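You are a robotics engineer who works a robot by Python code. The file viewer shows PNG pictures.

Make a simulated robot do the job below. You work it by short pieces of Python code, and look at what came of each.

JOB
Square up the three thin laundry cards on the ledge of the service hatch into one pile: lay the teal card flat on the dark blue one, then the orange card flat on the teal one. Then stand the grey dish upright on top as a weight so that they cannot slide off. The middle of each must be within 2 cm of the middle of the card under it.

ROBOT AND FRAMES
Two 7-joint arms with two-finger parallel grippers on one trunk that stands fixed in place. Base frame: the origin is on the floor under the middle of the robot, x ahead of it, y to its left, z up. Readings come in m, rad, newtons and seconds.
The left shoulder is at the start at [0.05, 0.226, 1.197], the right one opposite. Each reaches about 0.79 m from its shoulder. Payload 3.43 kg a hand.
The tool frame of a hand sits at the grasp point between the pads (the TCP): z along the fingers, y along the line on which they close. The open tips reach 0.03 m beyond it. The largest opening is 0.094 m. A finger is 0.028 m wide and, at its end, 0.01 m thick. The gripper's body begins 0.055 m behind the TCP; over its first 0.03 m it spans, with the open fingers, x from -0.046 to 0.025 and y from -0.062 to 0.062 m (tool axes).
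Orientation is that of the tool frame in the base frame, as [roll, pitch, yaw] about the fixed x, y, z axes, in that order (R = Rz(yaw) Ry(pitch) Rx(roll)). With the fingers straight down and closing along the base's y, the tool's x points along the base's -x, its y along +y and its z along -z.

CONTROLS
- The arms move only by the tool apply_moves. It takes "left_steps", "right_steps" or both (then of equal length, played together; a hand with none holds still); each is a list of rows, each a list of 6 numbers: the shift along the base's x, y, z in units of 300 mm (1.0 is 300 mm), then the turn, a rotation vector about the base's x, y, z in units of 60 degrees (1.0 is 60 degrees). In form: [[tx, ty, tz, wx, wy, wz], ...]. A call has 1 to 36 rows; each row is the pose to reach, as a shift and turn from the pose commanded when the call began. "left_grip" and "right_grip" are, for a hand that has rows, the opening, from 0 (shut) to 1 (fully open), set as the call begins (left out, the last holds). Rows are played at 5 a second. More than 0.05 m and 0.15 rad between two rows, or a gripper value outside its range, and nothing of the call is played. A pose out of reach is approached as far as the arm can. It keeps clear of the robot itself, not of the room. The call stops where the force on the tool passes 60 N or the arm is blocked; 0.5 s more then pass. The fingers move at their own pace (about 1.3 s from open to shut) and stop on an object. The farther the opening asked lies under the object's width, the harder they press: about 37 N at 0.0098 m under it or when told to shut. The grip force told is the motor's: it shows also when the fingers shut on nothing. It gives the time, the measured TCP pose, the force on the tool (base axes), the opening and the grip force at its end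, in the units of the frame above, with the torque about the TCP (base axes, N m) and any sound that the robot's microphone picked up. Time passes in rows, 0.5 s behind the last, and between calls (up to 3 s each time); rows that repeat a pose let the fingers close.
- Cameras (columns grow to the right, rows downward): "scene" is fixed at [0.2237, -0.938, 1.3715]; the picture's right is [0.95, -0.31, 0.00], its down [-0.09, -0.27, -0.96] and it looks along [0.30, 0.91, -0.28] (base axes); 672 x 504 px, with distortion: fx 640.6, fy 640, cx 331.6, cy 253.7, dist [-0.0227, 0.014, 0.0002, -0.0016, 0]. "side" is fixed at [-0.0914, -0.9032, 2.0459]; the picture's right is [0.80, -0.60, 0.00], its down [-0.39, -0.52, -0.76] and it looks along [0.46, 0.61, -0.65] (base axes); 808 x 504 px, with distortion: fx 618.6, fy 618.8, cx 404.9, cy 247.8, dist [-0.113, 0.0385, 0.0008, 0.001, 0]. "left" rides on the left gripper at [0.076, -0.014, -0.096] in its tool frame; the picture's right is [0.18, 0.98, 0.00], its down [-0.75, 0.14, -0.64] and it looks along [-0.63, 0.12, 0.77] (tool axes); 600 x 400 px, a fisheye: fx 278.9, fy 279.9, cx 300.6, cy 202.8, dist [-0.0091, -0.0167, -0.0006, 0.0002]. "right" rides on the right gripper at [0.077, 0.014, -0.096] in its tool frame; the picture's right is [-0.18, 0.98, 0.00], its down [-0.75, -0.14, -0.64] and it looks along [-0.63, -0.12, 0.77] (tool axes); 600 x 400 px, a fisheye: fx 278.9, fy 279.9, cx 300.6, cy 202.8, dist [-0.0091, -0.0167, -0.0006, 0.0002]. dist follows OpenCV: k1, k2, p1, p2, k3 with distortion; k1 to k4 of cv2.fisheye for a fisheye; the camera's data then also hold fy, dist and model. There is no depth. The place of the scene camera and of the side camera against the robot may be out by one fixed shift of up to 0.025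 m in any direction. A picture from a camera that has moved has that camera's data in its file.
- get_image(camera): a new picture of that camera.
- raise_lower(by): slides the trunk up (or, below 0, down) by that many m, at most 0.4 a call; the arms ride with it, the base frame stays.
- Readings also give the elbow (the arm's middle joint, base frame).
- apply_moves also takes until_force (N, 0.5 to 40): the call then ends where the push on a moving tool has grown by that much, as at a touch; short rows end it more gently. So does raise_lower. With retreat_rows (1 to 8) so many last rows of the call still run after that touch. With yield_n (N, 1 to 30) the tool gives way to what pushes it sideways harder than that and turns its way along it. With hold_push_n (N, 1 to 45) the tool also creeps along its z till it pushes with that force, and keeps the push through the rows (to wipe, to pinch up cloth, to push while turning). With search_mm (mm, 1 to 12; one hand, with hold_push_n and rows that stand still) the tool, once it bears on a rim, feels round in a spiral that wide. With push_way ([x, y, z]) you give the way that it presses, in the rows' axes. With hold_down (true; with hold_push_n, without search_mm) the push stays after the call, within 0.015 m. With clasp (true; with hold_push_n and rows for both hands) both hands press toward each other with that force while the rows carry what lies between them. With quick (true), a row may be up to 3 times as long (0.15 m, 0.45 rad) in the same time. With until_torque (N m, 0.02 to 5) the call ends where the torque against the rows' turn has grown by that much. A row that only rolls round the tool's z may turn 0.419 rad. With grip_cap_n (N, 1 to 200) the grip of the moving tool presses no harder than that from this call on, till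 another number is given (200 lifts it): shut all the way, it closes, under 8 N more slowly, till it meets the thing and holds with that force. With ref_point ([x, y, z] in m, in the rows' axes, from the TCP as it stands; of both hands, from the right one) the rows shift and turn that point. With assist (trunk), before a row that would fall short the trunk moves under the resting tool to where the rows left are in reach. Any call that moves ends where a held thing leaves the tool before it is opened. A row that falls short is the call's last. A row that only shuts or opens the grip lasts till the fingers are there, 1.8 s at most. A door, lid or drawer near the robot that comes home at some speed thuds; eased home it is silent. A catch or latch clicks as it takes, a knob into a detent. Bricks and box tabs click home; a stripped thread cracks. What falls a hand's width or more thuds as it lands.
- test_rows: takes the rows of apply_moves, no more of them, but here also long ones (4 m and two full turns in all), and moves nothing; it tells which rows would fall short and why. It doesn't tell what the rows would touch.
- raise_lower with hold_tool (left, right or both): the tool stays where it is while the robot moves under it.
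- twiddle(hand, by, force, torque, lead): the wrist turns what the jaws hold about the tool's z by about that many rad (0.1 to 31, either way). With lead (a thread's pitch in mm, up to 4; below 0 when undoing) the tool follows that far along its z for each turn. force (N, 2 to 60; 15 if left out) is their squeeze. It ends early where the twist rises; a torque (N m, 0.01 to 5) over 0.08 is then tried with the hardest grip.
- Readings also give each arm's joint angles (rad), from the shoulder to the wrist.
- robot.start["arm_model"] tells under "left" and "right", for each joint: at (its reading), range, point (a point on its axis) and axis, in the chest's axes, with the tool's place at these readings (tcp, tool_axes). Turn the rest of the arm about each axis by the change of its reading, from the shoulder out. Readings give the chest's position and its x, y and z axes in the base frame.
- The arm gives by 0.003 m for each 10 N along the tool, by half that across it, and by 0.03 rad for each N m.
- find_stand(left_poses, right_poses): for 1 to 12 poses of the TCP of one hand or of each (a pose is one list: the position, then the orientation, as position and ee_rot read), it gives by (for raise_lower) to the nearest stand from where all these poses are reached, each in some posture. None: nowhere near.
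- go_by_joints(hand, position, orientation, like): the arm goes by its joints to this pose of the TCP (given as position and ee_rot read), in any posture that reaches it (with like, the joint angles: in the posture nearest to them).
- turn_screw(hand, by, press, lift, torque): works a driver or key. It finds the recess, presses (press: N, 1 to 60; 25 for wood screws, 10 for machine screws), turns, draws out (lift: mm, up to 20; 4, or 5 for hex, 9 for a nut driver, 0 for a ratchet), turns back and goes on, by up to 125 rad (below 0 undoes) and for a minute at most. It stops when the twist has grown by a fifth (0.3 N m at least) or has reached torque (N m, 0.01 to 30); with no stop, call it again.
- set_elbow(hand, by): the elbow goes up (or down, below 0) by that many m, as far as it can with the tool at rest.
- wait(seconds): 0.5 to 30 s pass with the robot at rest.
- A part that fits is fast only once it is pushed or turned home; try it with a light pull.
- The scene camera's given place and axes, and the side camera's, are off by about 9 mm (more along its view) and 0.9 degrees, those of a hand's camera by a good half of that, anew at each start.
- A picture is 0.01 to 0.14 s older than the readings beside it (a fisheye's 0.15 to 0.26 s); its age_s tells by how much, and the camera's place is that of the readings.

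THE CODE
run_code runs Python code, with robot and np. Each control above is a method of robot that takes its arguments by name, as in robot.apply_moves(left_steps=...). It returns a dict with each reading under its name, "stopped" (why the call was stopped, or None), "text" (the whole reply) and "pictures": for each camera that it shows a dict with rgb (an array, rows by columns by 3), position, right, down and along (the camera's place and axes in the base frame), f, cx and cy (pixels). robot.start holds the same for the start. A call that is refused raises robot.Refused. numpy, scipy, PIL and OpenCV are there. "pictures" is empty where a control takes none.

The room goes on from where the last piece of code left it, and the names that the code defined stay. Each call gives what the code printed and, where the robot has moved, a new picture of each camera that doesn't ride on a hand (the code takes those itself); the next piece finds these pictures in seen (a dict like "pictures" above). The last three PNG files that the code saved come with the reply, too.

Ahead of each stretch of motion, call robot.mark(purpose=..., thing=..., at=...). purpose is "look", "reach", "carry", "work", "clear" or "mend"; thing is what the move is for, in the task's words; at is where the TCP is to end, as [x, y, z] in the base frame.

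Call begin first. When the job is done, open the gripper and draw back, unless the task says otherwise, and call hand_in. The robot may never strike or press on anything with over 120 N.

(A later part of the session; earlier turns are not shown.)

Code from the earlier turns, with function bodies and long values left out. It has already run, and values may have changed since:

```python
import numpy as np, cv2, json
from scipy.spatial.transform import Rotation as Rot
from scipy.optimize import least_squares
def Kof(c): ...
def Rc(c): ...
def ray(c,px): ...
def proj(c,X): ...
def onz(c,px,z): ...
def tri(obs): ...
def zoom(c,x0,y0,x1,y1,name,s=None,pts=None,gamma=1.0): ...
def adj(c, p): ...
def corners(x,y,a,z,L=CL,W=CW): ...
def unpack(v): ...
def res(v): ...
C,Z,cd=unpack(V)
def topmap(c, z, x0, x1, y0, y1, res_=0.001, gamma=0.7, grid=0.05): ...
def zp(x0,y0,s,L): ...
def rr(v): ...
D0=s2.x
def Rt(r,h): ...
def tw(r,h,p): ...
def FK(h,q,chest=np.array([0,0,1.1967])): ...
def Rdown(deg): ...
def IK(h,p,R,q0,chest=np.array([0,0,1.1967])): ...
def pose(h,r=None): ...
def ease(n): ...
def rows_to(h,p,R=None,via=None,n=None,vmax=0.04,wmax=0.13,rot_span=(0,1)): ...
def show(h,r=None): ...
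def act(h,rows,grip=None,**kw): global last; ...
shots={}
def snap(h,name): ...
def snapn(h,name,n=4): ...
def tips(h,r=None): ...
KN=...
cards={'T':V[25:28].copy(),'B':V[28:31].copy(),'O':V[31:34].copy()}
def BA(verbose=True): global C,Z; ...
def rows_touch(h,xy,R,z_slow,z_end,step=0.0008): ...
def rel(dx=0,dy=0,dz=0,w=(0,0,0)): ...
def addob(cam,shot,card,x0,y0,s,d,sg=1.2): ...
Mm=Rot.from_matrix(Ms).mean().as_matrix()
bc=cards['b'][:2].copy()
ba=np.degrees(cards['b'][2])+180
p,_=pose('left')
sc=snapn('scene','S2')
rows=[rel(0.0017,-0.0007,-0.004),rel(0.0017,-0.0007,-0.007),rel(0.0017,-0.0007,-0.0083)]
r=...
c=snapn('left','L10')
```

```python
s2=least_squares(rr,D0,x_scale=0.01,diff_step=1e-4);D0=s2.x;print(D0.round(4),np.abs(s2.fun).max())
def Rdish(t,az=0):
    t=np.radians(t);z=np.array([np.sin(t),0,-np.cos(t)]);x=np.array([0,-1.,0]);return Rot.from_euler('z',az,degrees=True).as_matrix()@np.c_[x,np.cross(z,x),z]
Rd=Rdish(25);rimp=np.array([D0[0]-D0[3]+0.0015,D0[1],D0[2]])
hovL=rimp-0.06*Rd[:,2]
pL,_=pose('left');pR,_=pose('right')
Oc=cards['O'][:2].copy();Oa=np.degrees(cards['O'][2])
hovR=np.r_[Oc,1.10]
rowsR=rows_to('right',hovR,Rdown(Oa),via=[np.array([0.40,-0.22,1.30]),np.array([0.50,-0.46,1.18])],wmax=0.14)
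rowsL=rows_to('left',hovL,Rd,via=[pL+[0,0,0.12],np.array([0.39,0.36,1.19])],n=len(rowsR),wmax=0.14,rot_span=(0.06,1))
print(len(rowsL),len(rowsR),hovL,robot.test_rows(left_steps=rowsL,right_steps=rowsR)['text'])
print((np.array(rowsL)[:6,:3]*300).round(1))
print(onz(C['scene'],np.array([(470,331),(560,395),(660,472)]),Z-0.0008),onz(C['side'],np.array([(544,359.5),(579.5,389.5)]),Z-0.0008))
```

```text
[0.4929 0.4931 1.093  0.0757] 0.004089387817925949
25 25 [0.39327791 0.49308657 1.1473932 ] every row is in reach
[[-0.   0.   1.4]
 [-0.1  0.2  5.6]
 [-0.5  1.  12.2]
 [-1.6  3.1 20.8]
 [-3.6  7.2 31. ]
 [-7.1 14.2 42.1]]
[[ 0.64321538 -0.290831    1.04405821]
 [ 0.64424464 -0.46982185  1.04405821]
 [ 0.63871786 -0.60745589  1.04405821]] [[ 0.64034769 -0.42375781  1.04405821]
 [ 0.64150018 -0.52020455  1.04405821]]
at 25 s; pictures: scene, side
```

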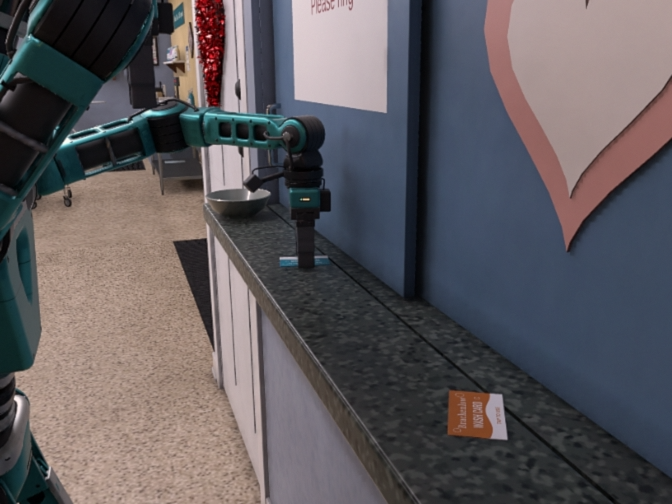

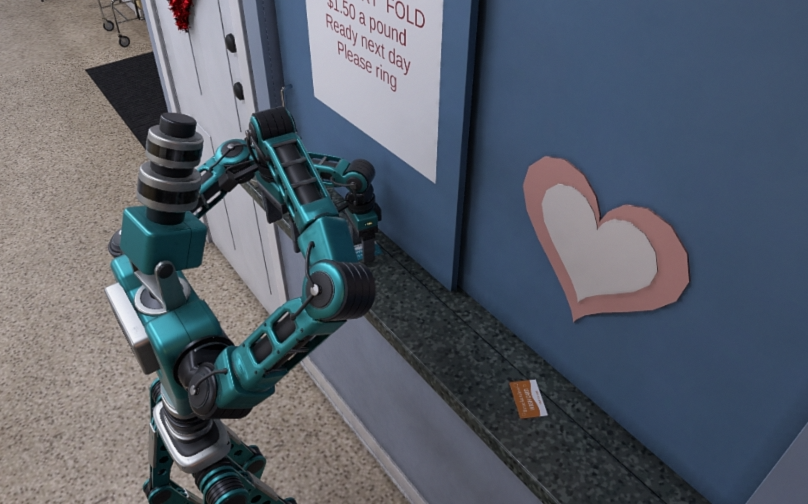

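```python
robot.mark(purpose='reach',thing='orange card',at=[float(Oc[0]),float(Oc[1]),1.075])
last=robot.apply_moves(left_steps=rowsL,right_steps=rowsR,right_grip=0.74);show('left');show('right');print(last['right_joint angles'],last['left_joint angles'],last['chest position'])
c=snapn('right','R1');shots['R1']['tcp']=pose('right')
zoom(c,190,40,410,260,'z1.png',s=4,gamma=0.7,pts=proj(c,np.vstack([tips('right'),corners(*cards['O'],Z)])))
cl=snapn('left','L11');shots['L11']['tcp']=pose('left')
a=np.linspace(0,2*np.pi,25)
def ring(D): return np.c_[D[0]+D[3]*np.cos(a),D[1]+D[3]*np.sin(a),np.full(25,D[2])]
zoom(cl,0,0,600,400,'z2.png',s=2,gamma=0.7,pts=proj(cl,ring(D0)))
```

```text
left t 30.8 stop None p [0.3932 0.495  1.1484] toolx 269.93 tilt(xz,yz) [ 0.003  -0.4256] F [0.4, 0.0, -0.6] M [0.03, 0.05, 0.0] w 0.0698 gf 0.0
right t 30.8 stop None p [ 0.543  -0.4726  1.1002] toolx 60.39 tilt(xz,yz) [-0.001  -0.0006] F [-0.9, 0.1, 0.3] M [-0.02, -0.01, 0.02] w 0.07 gf 0.0
[1.983, 0.841, -2.084, 0.862, -1.239, 1.6, -1.1] [2.147, 1.648, -1.703, 1.836, -1.578, 1.576, -1.381] [-0.0003, -0.0001, 1.1979]
at 31 s; pictures: scene, side, z1.png, z2.png
```

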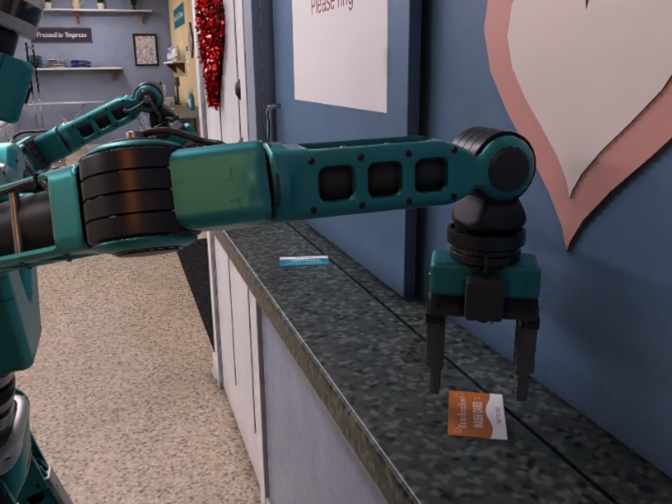

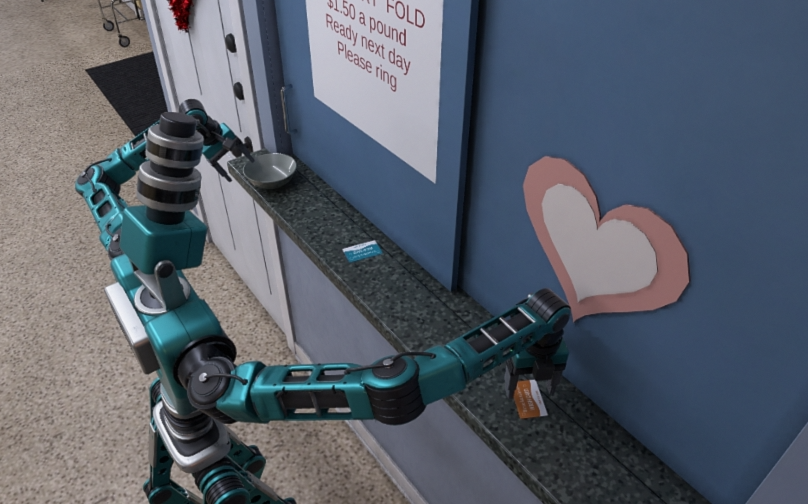

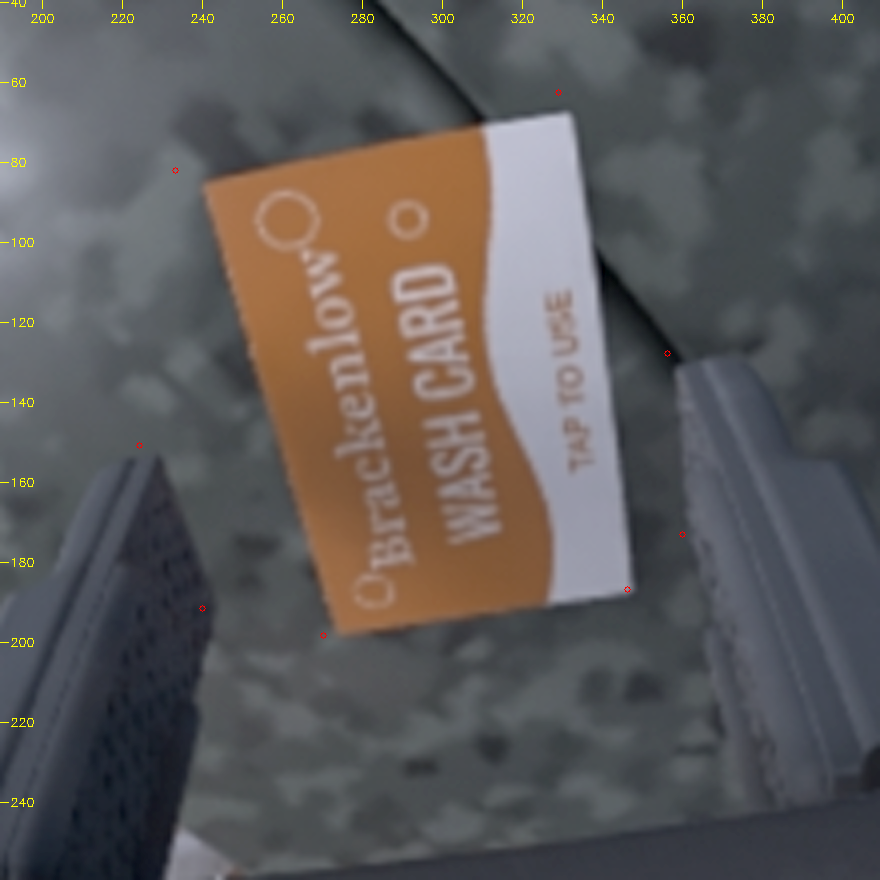

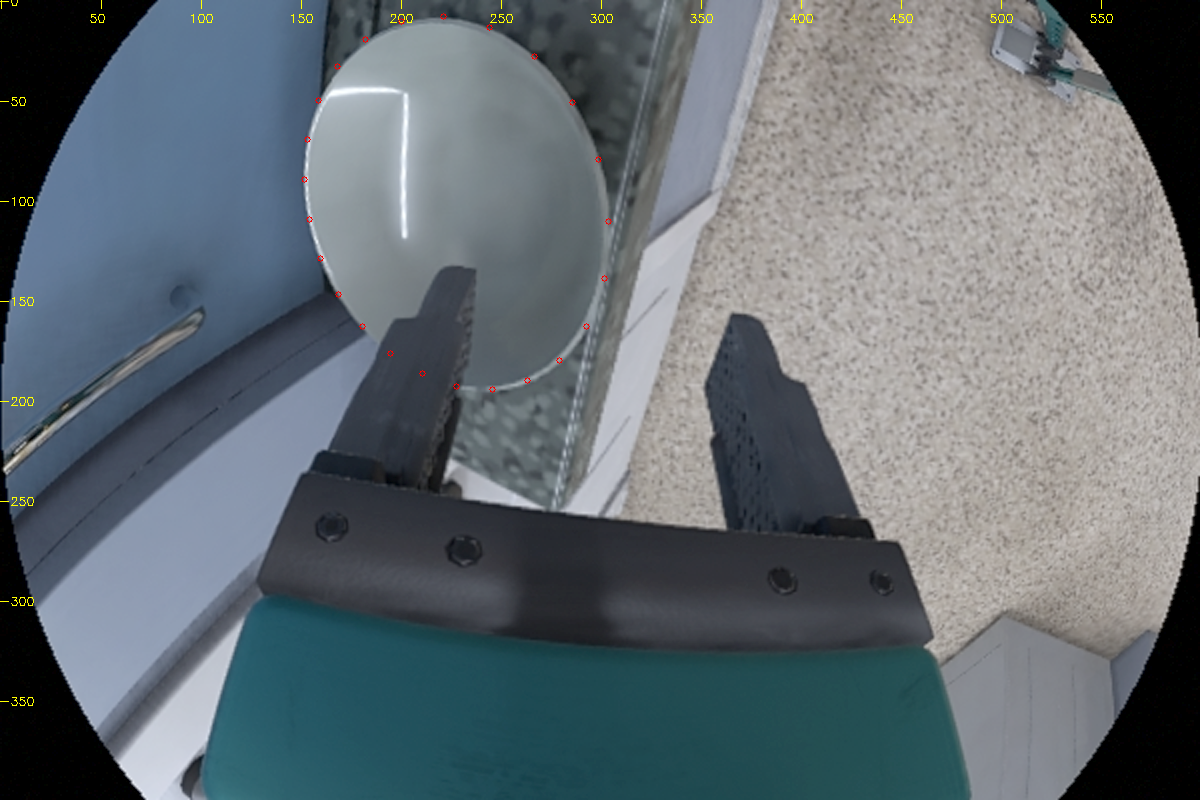

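```python
addob('right','R1','O',190,40,4,{1:(202,184),2:(572,110),3:(634,593),0:(337,635)})
t=tips('right')
KN+=[('right','R1',t[2],zp(190,40,4,[(160,455)])[0],1.5),('right','R1',t[3],zp(190,40,4,[(675,366)])[0],1.5)]
BA()
Oc=cards['O'][:2].copy();Oa=np.degrees(cards['O'][2])
MmR=Rot.from_matrix([shots[s]['tcp'][1].T@Rc(shots[s]) for s in ['right0','R1']]).mean().as_matrix()
print((Rc(shots['R1'])@MmR.T)[2,:2].round(4),[x.round(4) for x in FK('right',last['right_joint angles'],np.array(last['chest position']))[:2]],last['chest axes'])
rows=rows_touch('right',Oc,Rdown(Oa),1.078,1.0738,step=0.001)
r=act('right',rows+[rows[-1]],grip=0.69,until_force=10)
c=snapn('right','R2');shots['R2']['tcp']=pose('right');print((Rc(shots['R2'])@MmR.T)[2,:2].round(4))
zoom(c,190,40,410,260,'z1.png',s=4,gamma=0.7,pts=proj(c,np.vstack([tips('right'),corners(*cards['O'],Z)])))
sc=snapn('scene','S3')
zoom(sc,410,370,550,460,'z2.png',s=8,gamma=0.6)
```

```text
cost 51.3 max 3.7 Z 1.0447 [ 0.086   0.0541  0.4345  0.6715  0.6134 -0.1585]
{'scene': [0.0209, 0.0059, -0.0118, 0.0043, 0.0018, 0.0165], 'side': [0.0073, -0.0019, 0.0064, -0.0042, -0.0013, -0.0079], 'left': [-0.0006, -0.0002, -0.009, -0.0021, 0.006, -0.0007], 'right': [0.0006, 0.0004, -0.0063, -0.001, 0.0017, -0.0003]}
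{'T': [np.float64(0.5009), np.float64(-0.029), np.float64(68.98)], 'B': [np.float64(0.5596), np.float64(0.0947), np.float64(-13.17)], 'O': [np.float64(0.5442), np.float64(-0.4731), np.float64(60.59)], 'b': [np.float64(0.5303), np.float64(0.084), np.float64(-13.35)]}
[-0.0015  0.0002] [array([ 0.5438, -0.4727,  1.1006]), array([[ 4.926e-01,  8.703e-01,  6.000e-04],
       [ 8.703e-01, -4.926e-01, -7.000e-04],
       [-3.000e-04,  9.000e-04, -1.000e+00]])] [[1.0, 0.0, -0.0001], [0.0, 1.0, 0.0], [0.0001, 0.0, 1.0]]
right t 33.2 stop None p [ 0.5453 -0.472   1.0752] toolx 60.85 tilt(xz,yz) [ 0.     -0.0026] F [2.0, -1.6, 2.5] M [0.03, 0.0, -0.02] w 0.0648 gf 0.0
[ 0.0017 -0.0004]
at 33 s; pictures: scene, side, z1.png, z2.png
```

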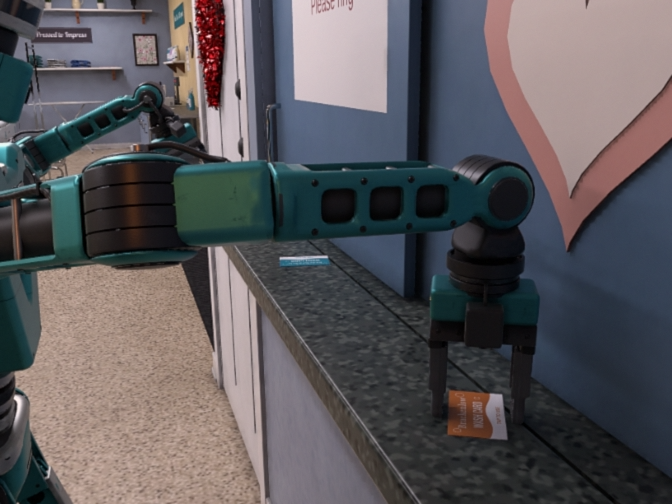

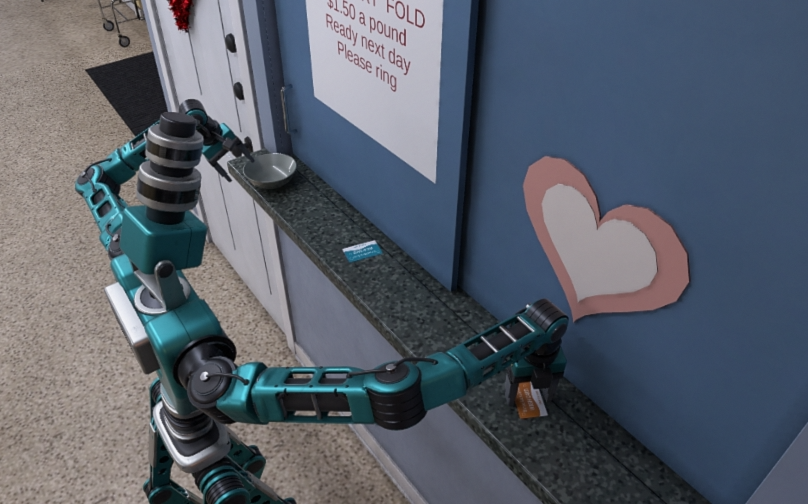

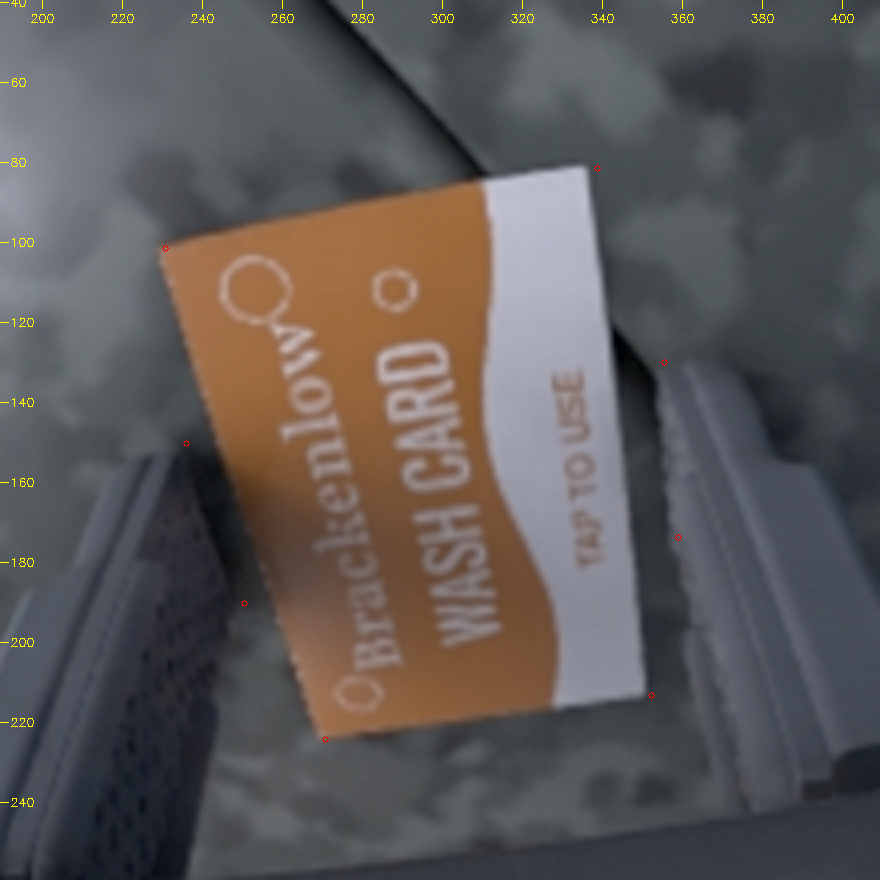

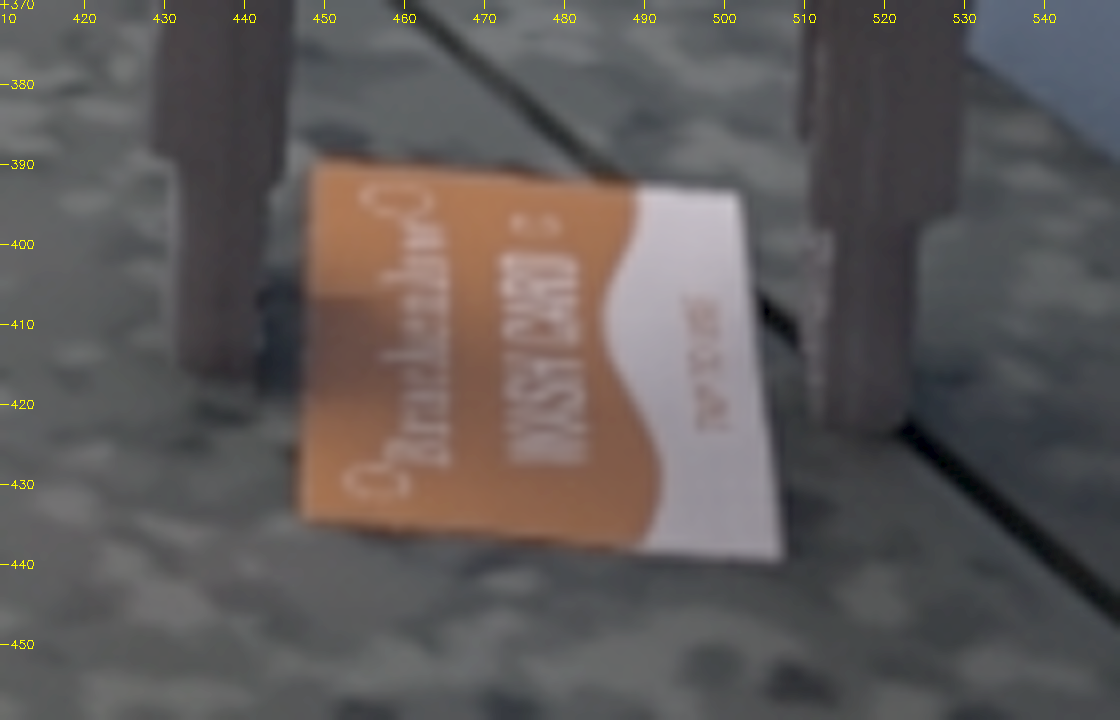

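```python
r=act('right',[rel()]*2,grip=0.51,grip_cap_n=4);print(r.get('right_mean force'))
c=snapn('right','R3');shots['R3']['tcp']=pose('right')
zoom(c,190,40,410,260,'z1.png',s=4,gamma=0.7,pts=proj(c,corners(*cards['O'],Z)))
p,_=pose('right')
tc=bc+[0.0005,0]
rows=rows_to('right',np.r_[tc,1.086],Rdown(ba),via=[p+[0,0,0.06],np.array([0.44,-0.30,1.10]),np.array([0.49,-0.05,1.10]),np.r_[tc-[0.005,0.01],1.105]],rot_span=(0.03,0.85))
print(len(rows),robot.test_rows(right_steps=rows)['text'])
R0=pose('right')[1]
for w in rows:
    pp=p+np.array(w[:3])*0.3;RR=Rot.from_rotvec(np.array(w[3:])*np.radians(60)).as_matrix()@R0
    cam=pp+RR@[0.09,0.016,-0.11];bd=pp+np.array([[0.028,0.062,0],[0.028,-0.062,0],[-0.03,0.062,0],[-0.03,-0.062,0],[-0.046,0.02,0]])@RR.T
    print(pp.round(3),round(np.degrees(np.arctan2(RR[1,0],RR[0,0]))),round(cam[0]+0.018,3),round(cam[1],3),bd[:,0].max().round(3))
```

```text
right t 34.6 stop None p [ 0.5452 -0.4729  1.0758] toolx 60.85 tilt(xz,yz) [ 0.     -0.0026] F [-0.7, 0.3, 2.2] M [-0.02, -0.07, 0.01] w 0.0537 gf 4.3
[0.38, -0.51, 2.73]
34 every row is in reach
[ 0.545 -0.473  1.076] 61 0.621 -0.402 0.613
[ 0.545 -0.473  1.078] 61 0.621 -0.402 0.613
[ 0.545 -0.472  1.081] 61 0.621 -0.402 0.613
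[ 0.544 -0.471  1.085] 61 0.62 -0.4 0.612
[ 0.543 -0.468  1.089] 64 0.615 -0.395 0.611
[ 0.54  -0.464  1.093] 67 0.609 -0.387 0.608
[ 0.537 -0.456  1.098] 70 0.601 -0.377 0.605
[ 0.532 -0.446  1.101] 74 0.591 -0.364 0.6
[ 0.527 -0.431  1.104] 78 0.58 -0.347 0.594
[ 0.521 -0.413  1.107] 83 0.567 -0.326 0.586
[ 0.514 -0.39   1.108] 88 0.553 -0.301 0.578
[ 0.508 -0.363  1.109] 93 0.538 -0.273 0.571
[ 0.502 -0.332  1.109] 98 0.524 -0.241 0.568
[ 0.497 -0.298  1.108] 104 0.51 -0.207 0.565
[ 0.494 -0.261  1.107] 110 0.497 -0.171 0.562
[ 0.492 -0.223  1.106] 116 0.486 -0.135 0.561
[ 0.492 -0.184  1.105] 121 0.476 -0.099 0.56
[ 0.493 -0.145  1.104] 127 0.469 -0.064 0.56
[ 0.495 -0.108  1.103] 133 0.463 -0.032 0.561
[ 0.499 -0.074  1.102] 139 0.459 -0.003 0.562
[ 0.503 -0.042  1.101] 145 0.457 0.023 0.563
[ 0.507 -0.014  1.1  ] 150 0.455 0.044 0.564
[0.512 0.01  1.099] 155 0.455 0.062 0.565
[0.516 0.03  1.098] 160 0.455 0.075 0.566
[0.52  0.046 1.096] 165 0.455 0.084 0.569
[0.523 0.058 1.095] 167 0.457 0.094 0.572
[0.525 0.067 1.093] 167 0.459 0.104 0.575
[0.527 0.074 1.092] 167 0.461 0.11 0.577
[0.529 0.078 1.09 ] 167 0.463 0.114 0.578
[0.53  0.081 1.089] 167 0.464 0.117 0.579
[0.53  0.083 1.088] 167 0.464 0.119 0.58
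[0.531 0.083 1.087] 167 0.465 0.12 0.58
[0.531 0.084 1.086] 167 0.465 0.12 0.58
[0.531 0.084 1.086] 167 0.465 0.12 0.58
at 35 s; pictures: scene, side, z1.png
```

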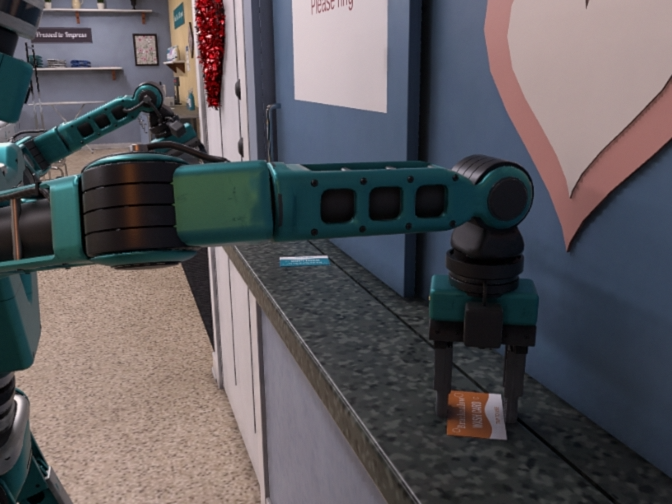

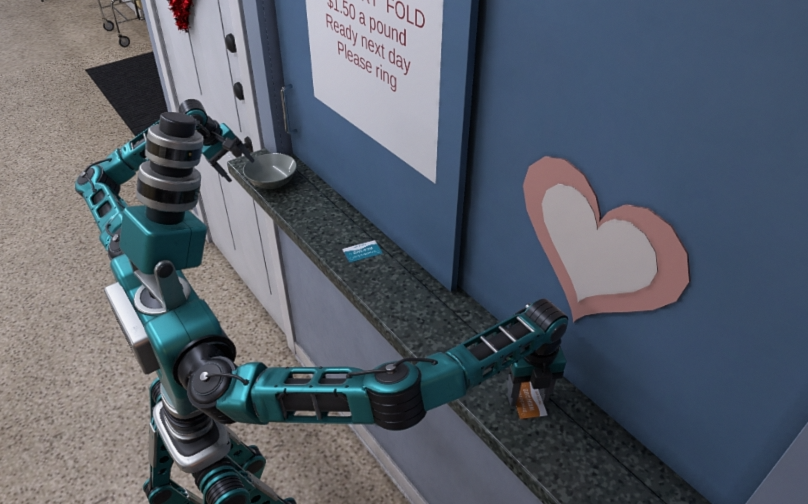

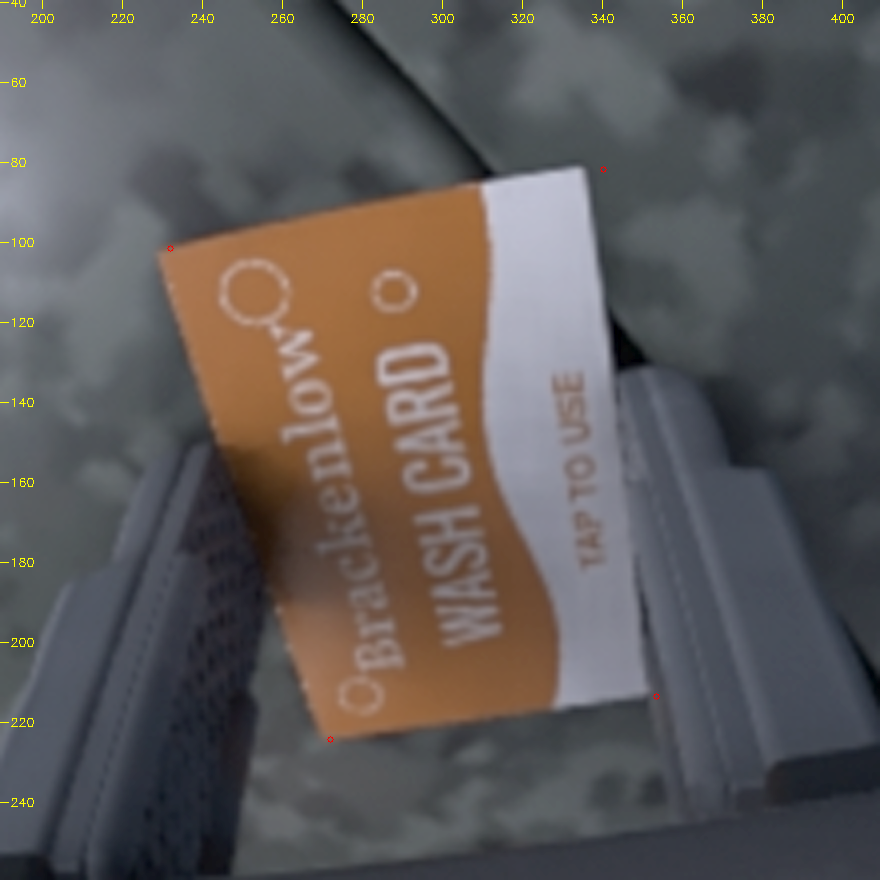

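```python
rows=rows_to('right',np.r_[tc,1.087],Rdown(ba),via=[p+[0,0,0.06],np.array([0.44,-0.30,1.10]),np.array([0.49,-0.05,1.10]),np.r_[tc-[0.005,0.01],1.11]],rot_span=(0.03,0.85))
robot.mark(purpose='carry',thing='orange card',at=[float(tc[0]),float(tc[1]),1.077])
r=act('right',rows);print(r['right_joint angles'],r['chest position'])
c=snapn('right','R4');shots['R4']['tcp']=pose('right');print((Rc(shots['R4'])@MmR.T)[2,:2].round(4),FK('right',r['right_joint angles'],np.array(r['chest position']))[0].round(4))
zoom(c,190,40,410,260,'z1.png',s=4,gamma=0.7,pts=proj(c,corners(*cards['b'],Z)))
sc=snapn('scene','S4')
zoom(sc,265,225,345,285,'z2.png',s=12,gamma=0.6)
sd=snapn('side','D4')
zoom(sd,325,215,405,275,'z3.png',s=12,gamma=0.6)
```

```text
right t 41.5 stop None p [0.5306 0.0836 1.086 ] toolx 166.56 tilt(xz,yz) [-0.001   0.0086] F [0.5, 0.2, -0.8] M [-0.03, -0.01, -0.03] w 0.0537 gf 4.2
[1.82, -0.232, -1.789, 0.695, -1.203, 1.578, -2.007] [-0.0013, 0.0002, 1.1959]
[0.0005 0.0061] [0.5292 0.0839 1.085 ]
at 42 s; pictures: scene, side, z1.png, z2.png, z3.png
```

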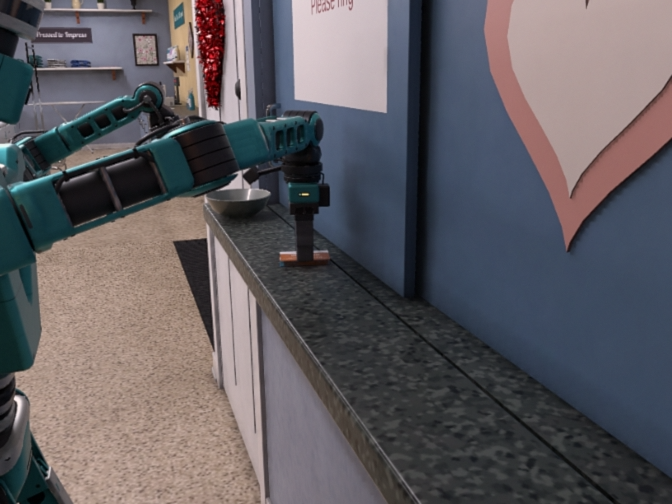

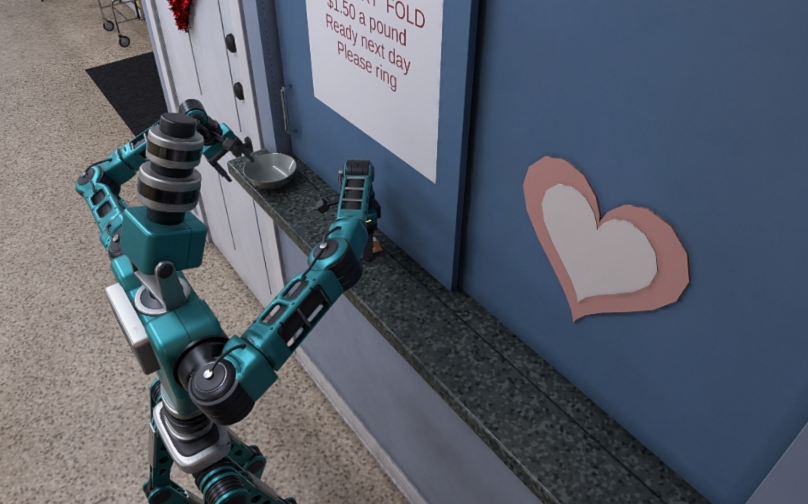

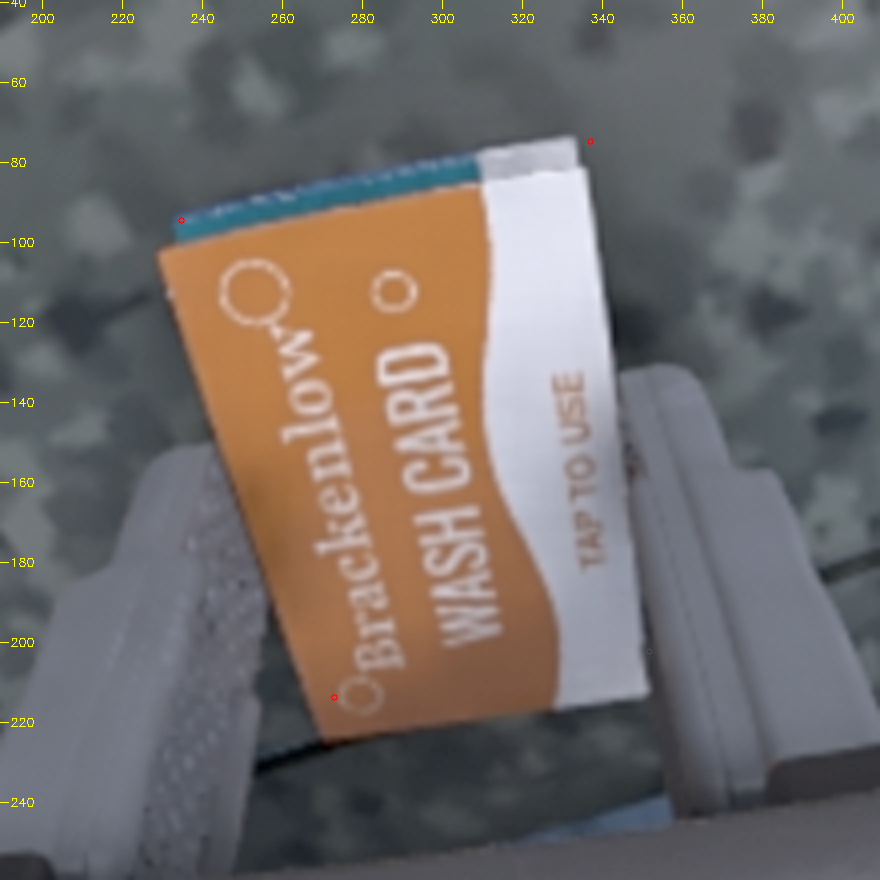

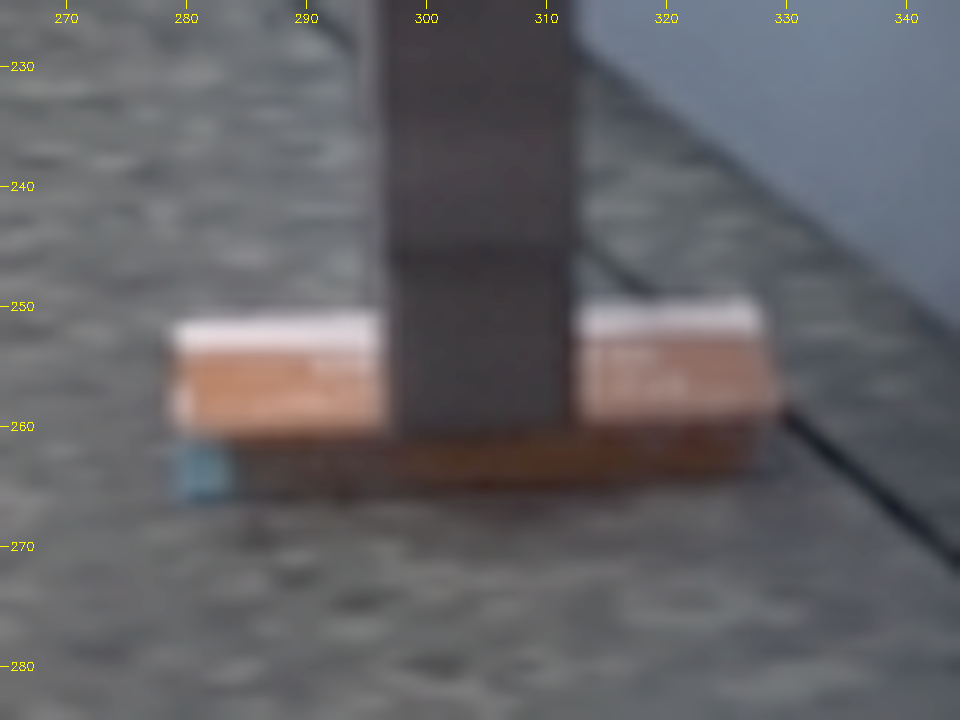

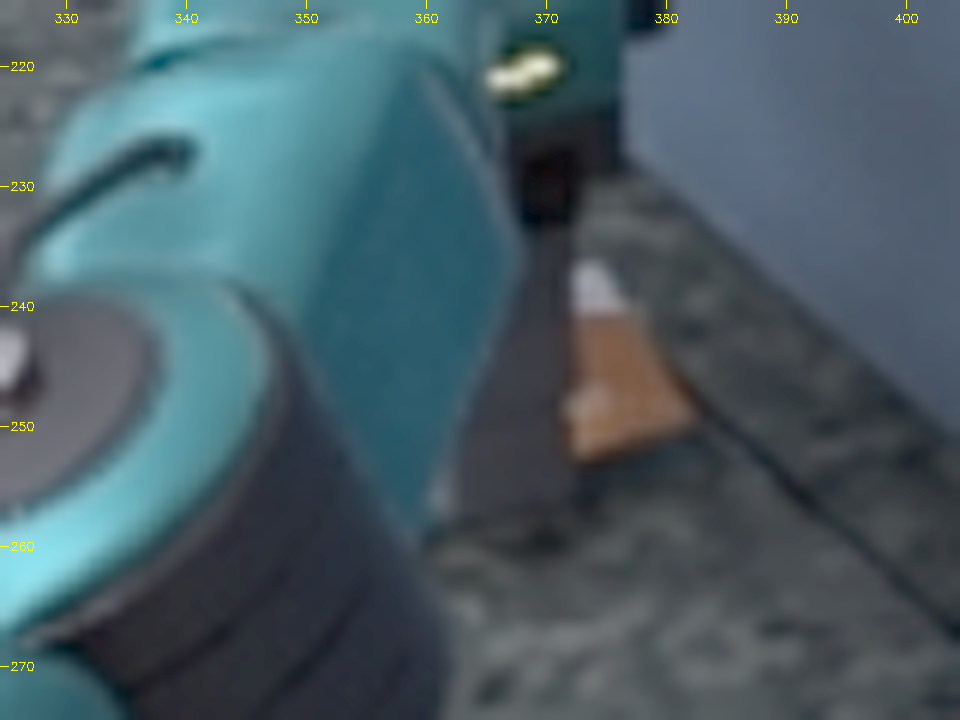

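```python
p,R=pose('right')
o=onz(c,zp(190,40,4,[(157,253),(585,166)]),p[2]-0.0295)
t=onz(c,zp(190,40,4,[(171,220),(576,138)]),Z+0.001)
d=(t-o).mean(0);print(o,t,d)
dz=1.0773-p[2]
w=Rot.from_matrix(Rdown(ba)@R.T).as_rotvec()*0.8
assert np.abs(d[:2]).max()<0.005
r=act('right',[rel(d[0],d[1],dz*0.45,w),rel(d[0],d[1],dz*0.8,w),rel(d[0],d[1],dz,w)],until_force=3)
robot.mark(purpose='clear',thing='orange card',at=[0.36,-0.25,1.20])
if r['right_position'][2]<1.0795:
    r=act('right',[rel()],grip=0.78)
c=snapn('right','R5');shots['R5']['tcp']=pose('right')
zoom(c,190,40,410,260,'z1.png',s=4,gamma=0.7,pts=proj(c,corners(*cards['b'],Z)))
cl=snapn('left','L12');shots['L12']['tcp']=pose('left')
zoom(cl,130,0,330,210,'z2.png',s=4,gamma=0.8)
sd=snapn('side','D5')
zoom(sd,225,135,315,200,'z3.png',s=12,gamma=0.7,pts=proj(sd,ring(D0)))
```

```text
[[0.48241731 0.06671814 1.0565    ]
 [0.49418544 0.11810831 1.0565    ]] [[0.48146243 0.06665142 1.04568916]
 [0.49344314 0.11859615 1.04568916]] [-0.00084859  0.00021056 -0.01081084]
right t 42.4 stop None p [0.5303 0.0828 1.0771] toolx 166.67 tilt(xz,yz) [-0.001   0.0004] F [-0.1, -0.4, -0.7] M [0.0, 0.03, -0.02] w 0.0537 gf 4.6
right t 43.2 stop None p [0.5302 0.0828 1.0771] toolx 166.56 tilt(xz,yz) [-0.001   0.0004] F [0.0, 0.5, 0.5] M [0.0, -0.02, -0.02] w 0.0738 gf 0.0
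at 43 s; pictures: scene, side, z1.png, z2.png, z3.png
```

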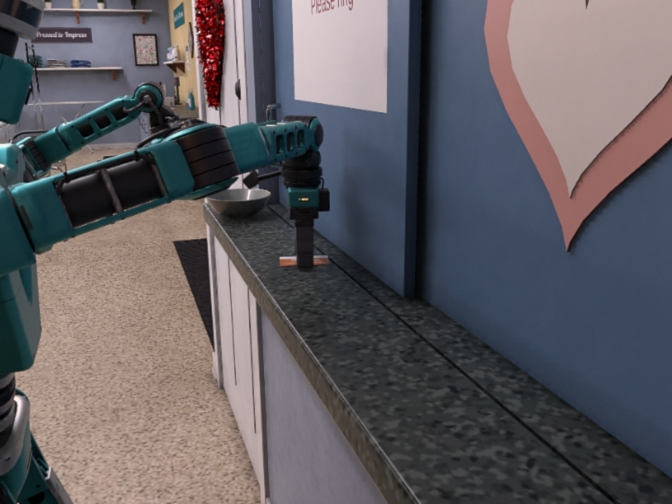

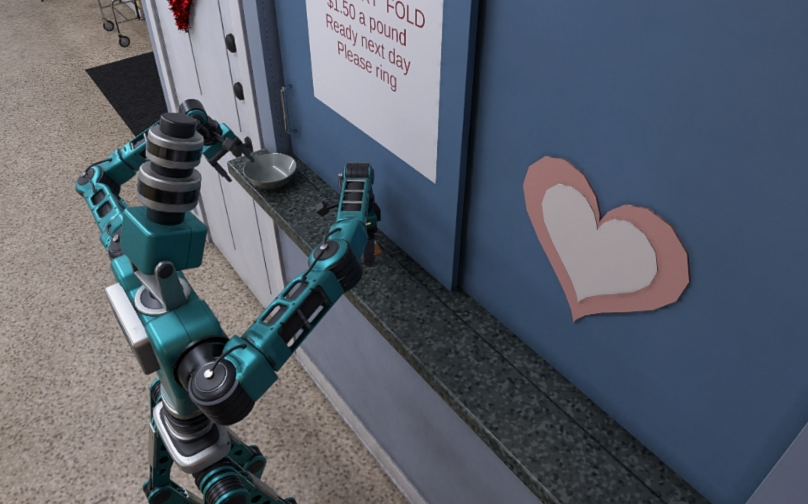

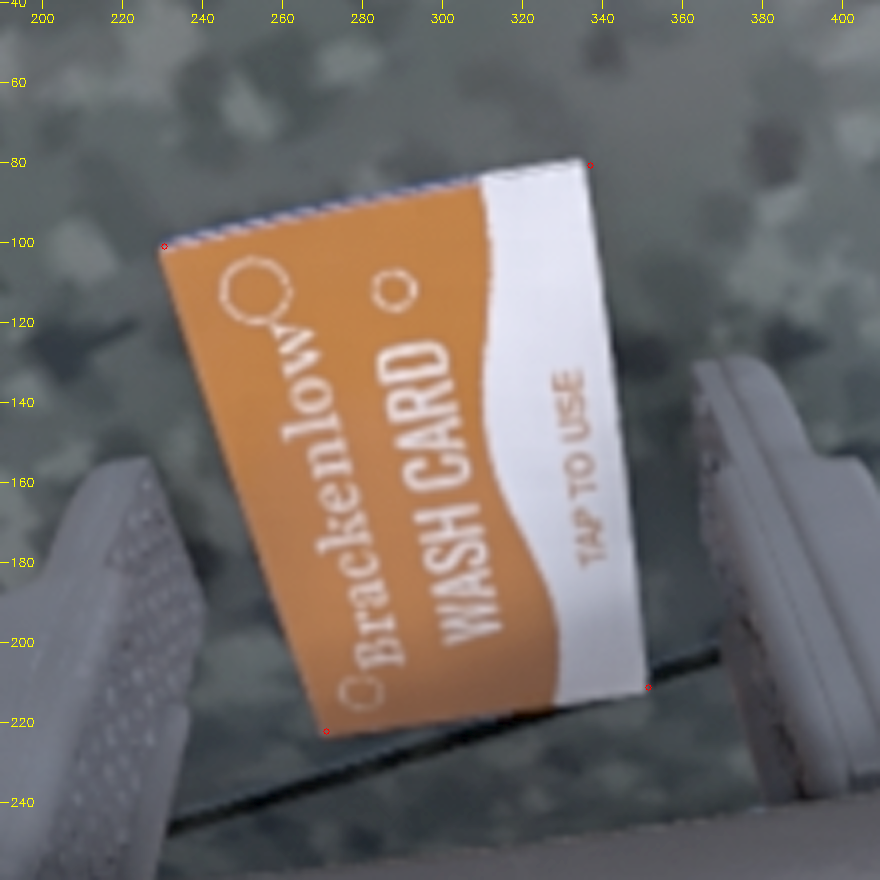

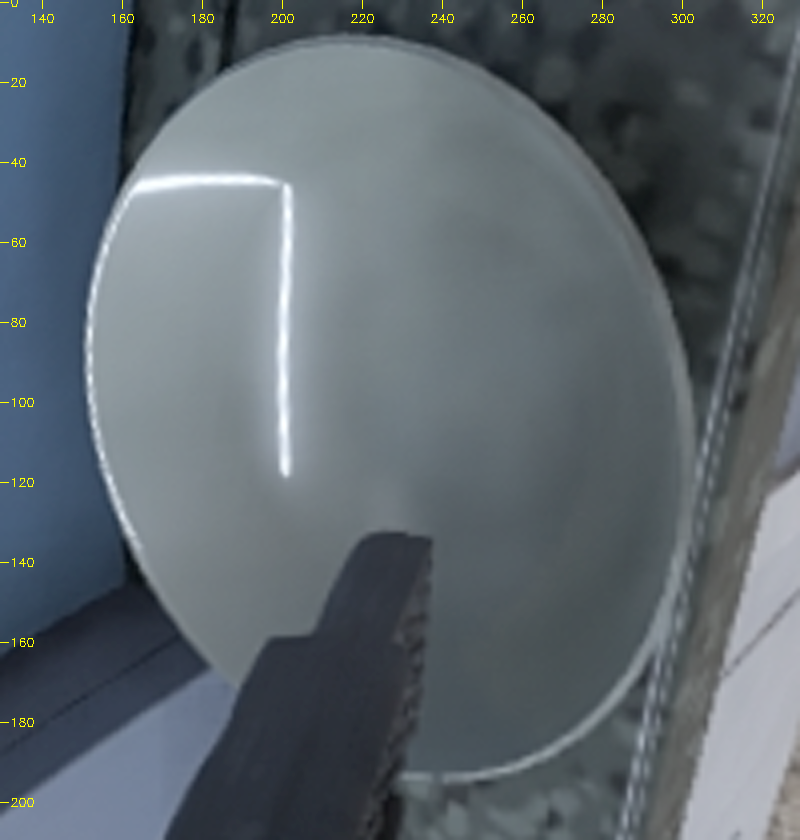

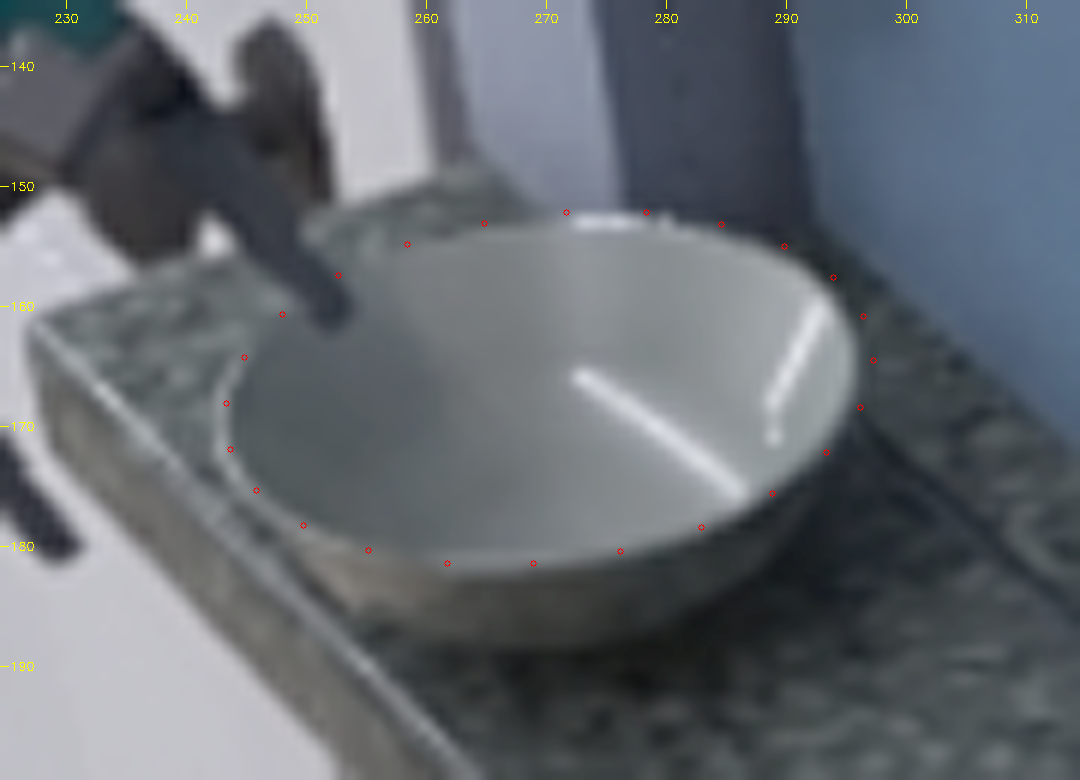

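```python
rim2=zp(130,0,4,[(355,33),(450,52),(550,116),(620,205),(670,305),(695,420),(690,540),(655,645),(600,718),(530,765),(440,782),(205,660),(140,562),(103,465),(85,350),(97,250),(140,160),(220,77),(290,42)])
def rr2(v): return np.r_[rr(v)*0.5,np.linalg.norm(onz(cl,rim2,v[2])[:,:2]-v[:2],axis=1)-v[3]]
s2=least_squares(rr2,D0,x_scale=0.01,diff_step=1e-4);D0=s2.x;print(D0.round(4),np.abs(s2.fun).max())
c=C['scene']
s3=least_squares(lambda v:rr(np.r_[v[0],D0[1],v[1],v[2]])[18:32],D0[[0,2,3]],x_scale=0.01,diff_step=1e-4);print(s3.x)
sil=zp(195,175,12,[(133,256),(152,305),(175,360),(215,415),(290,465),(400,505),(440,523),(550,532),(680,515),(740,465),(830,400),(850,370),(872,325),(892,270),(911,220)])
ds=ray(c,sil)
for h in np.arange(0,0.051,0.005):
    z=s3.x[1]-h;Xs=onz(c,sil,z);print(round(h,3),np.linalg.norm(Xs[:,:2]-[s3.x[0],D0[1]],axis=1).min().round(4))
n=np.r_[D0[:2]-c['position'][:2],0];n/=np.linalg.norm(n)
for d in ds:
    t=((D0[:3]-c['position'])@n)/(d@n);X=c['position']+t*d
    print(round(np.linalg.norm(X[:2]-[s3.x[0],D0[1]]),4),round(s3.x[1]-X[2],4),end=' | ')
```

```text
[0.4916 0.4929 1.0947 0.0753] 0.0018323575536106432
[0.49259339 1.09414669 0.07502798]
0.0 0.0737
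0.005 0.0721
0.01 0.0697
0.015 0.0689
0.02 0.0652
0.025 0.0625
0.03 0.0596
0.035 0.0566
0.04 0.0481
0.045 0.0388
0.05 0.0276
0.0744 0.0002 | 0.0715 0.0099 | 0.0679 0.0207 | 0.0611 0.0318 | 0.0475 0.0423 | 0.0271 0.0512 | 0.0197 0.0552 | 0.0013 0.058 | 0.0264 0.0559 | 0.0385 0.0465 | 0.0565 0.0345 | 0.0606 0.0287 | 0.0652 0.02 | 0.0695 0.0094 | 0.0736 -0.0003 |
at 43 s; pictures: none, as the robot has not moved
```

```python
Rd=Rdish(24);rimp=np.array([D0[0]-0.0738,D0[1],D0[2]-0.0005]);gL=rimp-0.005*Rd[:,2]
pR,_=pose('right');restR=np.array([0.31,-0.33,1.15])
rowsR=rows_to('right',restR,Rdown(140),via=[pR+[0,0,0.10],np.array([0.40,-0.15,1.16])],vmax=0.045,rot_span=(0.1,1))
rl=rows_to('left',gL,Rd,n=10)
rowsL=[[0.]*6]*(len(rowsR)-len(rl))+rl
tx=robot.test_rows(left_steps=rowsL,right_steps=rowsR)['text'];print(len(rowsR),tx,(np.array(rowsR)[:5,:3]*300).round(1))
assert 'every row' in tx
robot.mark(purpose='reach',thing='grey dish',at=[float(x) for x in gL])
last=robot.apply_moves(left_steps=rowsL,right_steps=rowsR,left_grip=0.28);show('left');show('right')
cl=snapn('left','L13');shots['L13']['tcp']=pose('left')
zoom(cl,60,0,460,300,'z1.png',s=3,gamma=0.8,pts=proj(cl,ring(D0)))
sc=snapn('scene','S6')
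zoom(sc,170,150,350,285,'z2.png',s=6,gamma=0.7)
```

```text
21 every row is in reach [[ -0.   -0.    1.7]
 [ -0.2  -0.3   6.5]
 [ -0.9  -1.7  14. ]
 [ -2.8  -5.1  23.5]
 [ -6.6 -11.8  34.1]]
left t 47.8 stop None p [0.4163 0.4913 1.0971] toolx 270.27 tilt(xz,yz) [ 0.002  -0.4046] F [0.1, 0.5, -0.4] M [0.02, 0.0, -0.05] w 0.0278 gf 0.1
right t 47.8 stop None p [ 0.3102 -0.3281  1.1511] toolx 140.15 tilt(xz,yz) [ 0.     -0.0016] F [-0.4, 0.5, 0.5] M [0.02, 0.0, -0.02] w 0.0738 gf 0.1
at 48 s; pictures: scene, side, z1.png, z2.png
```

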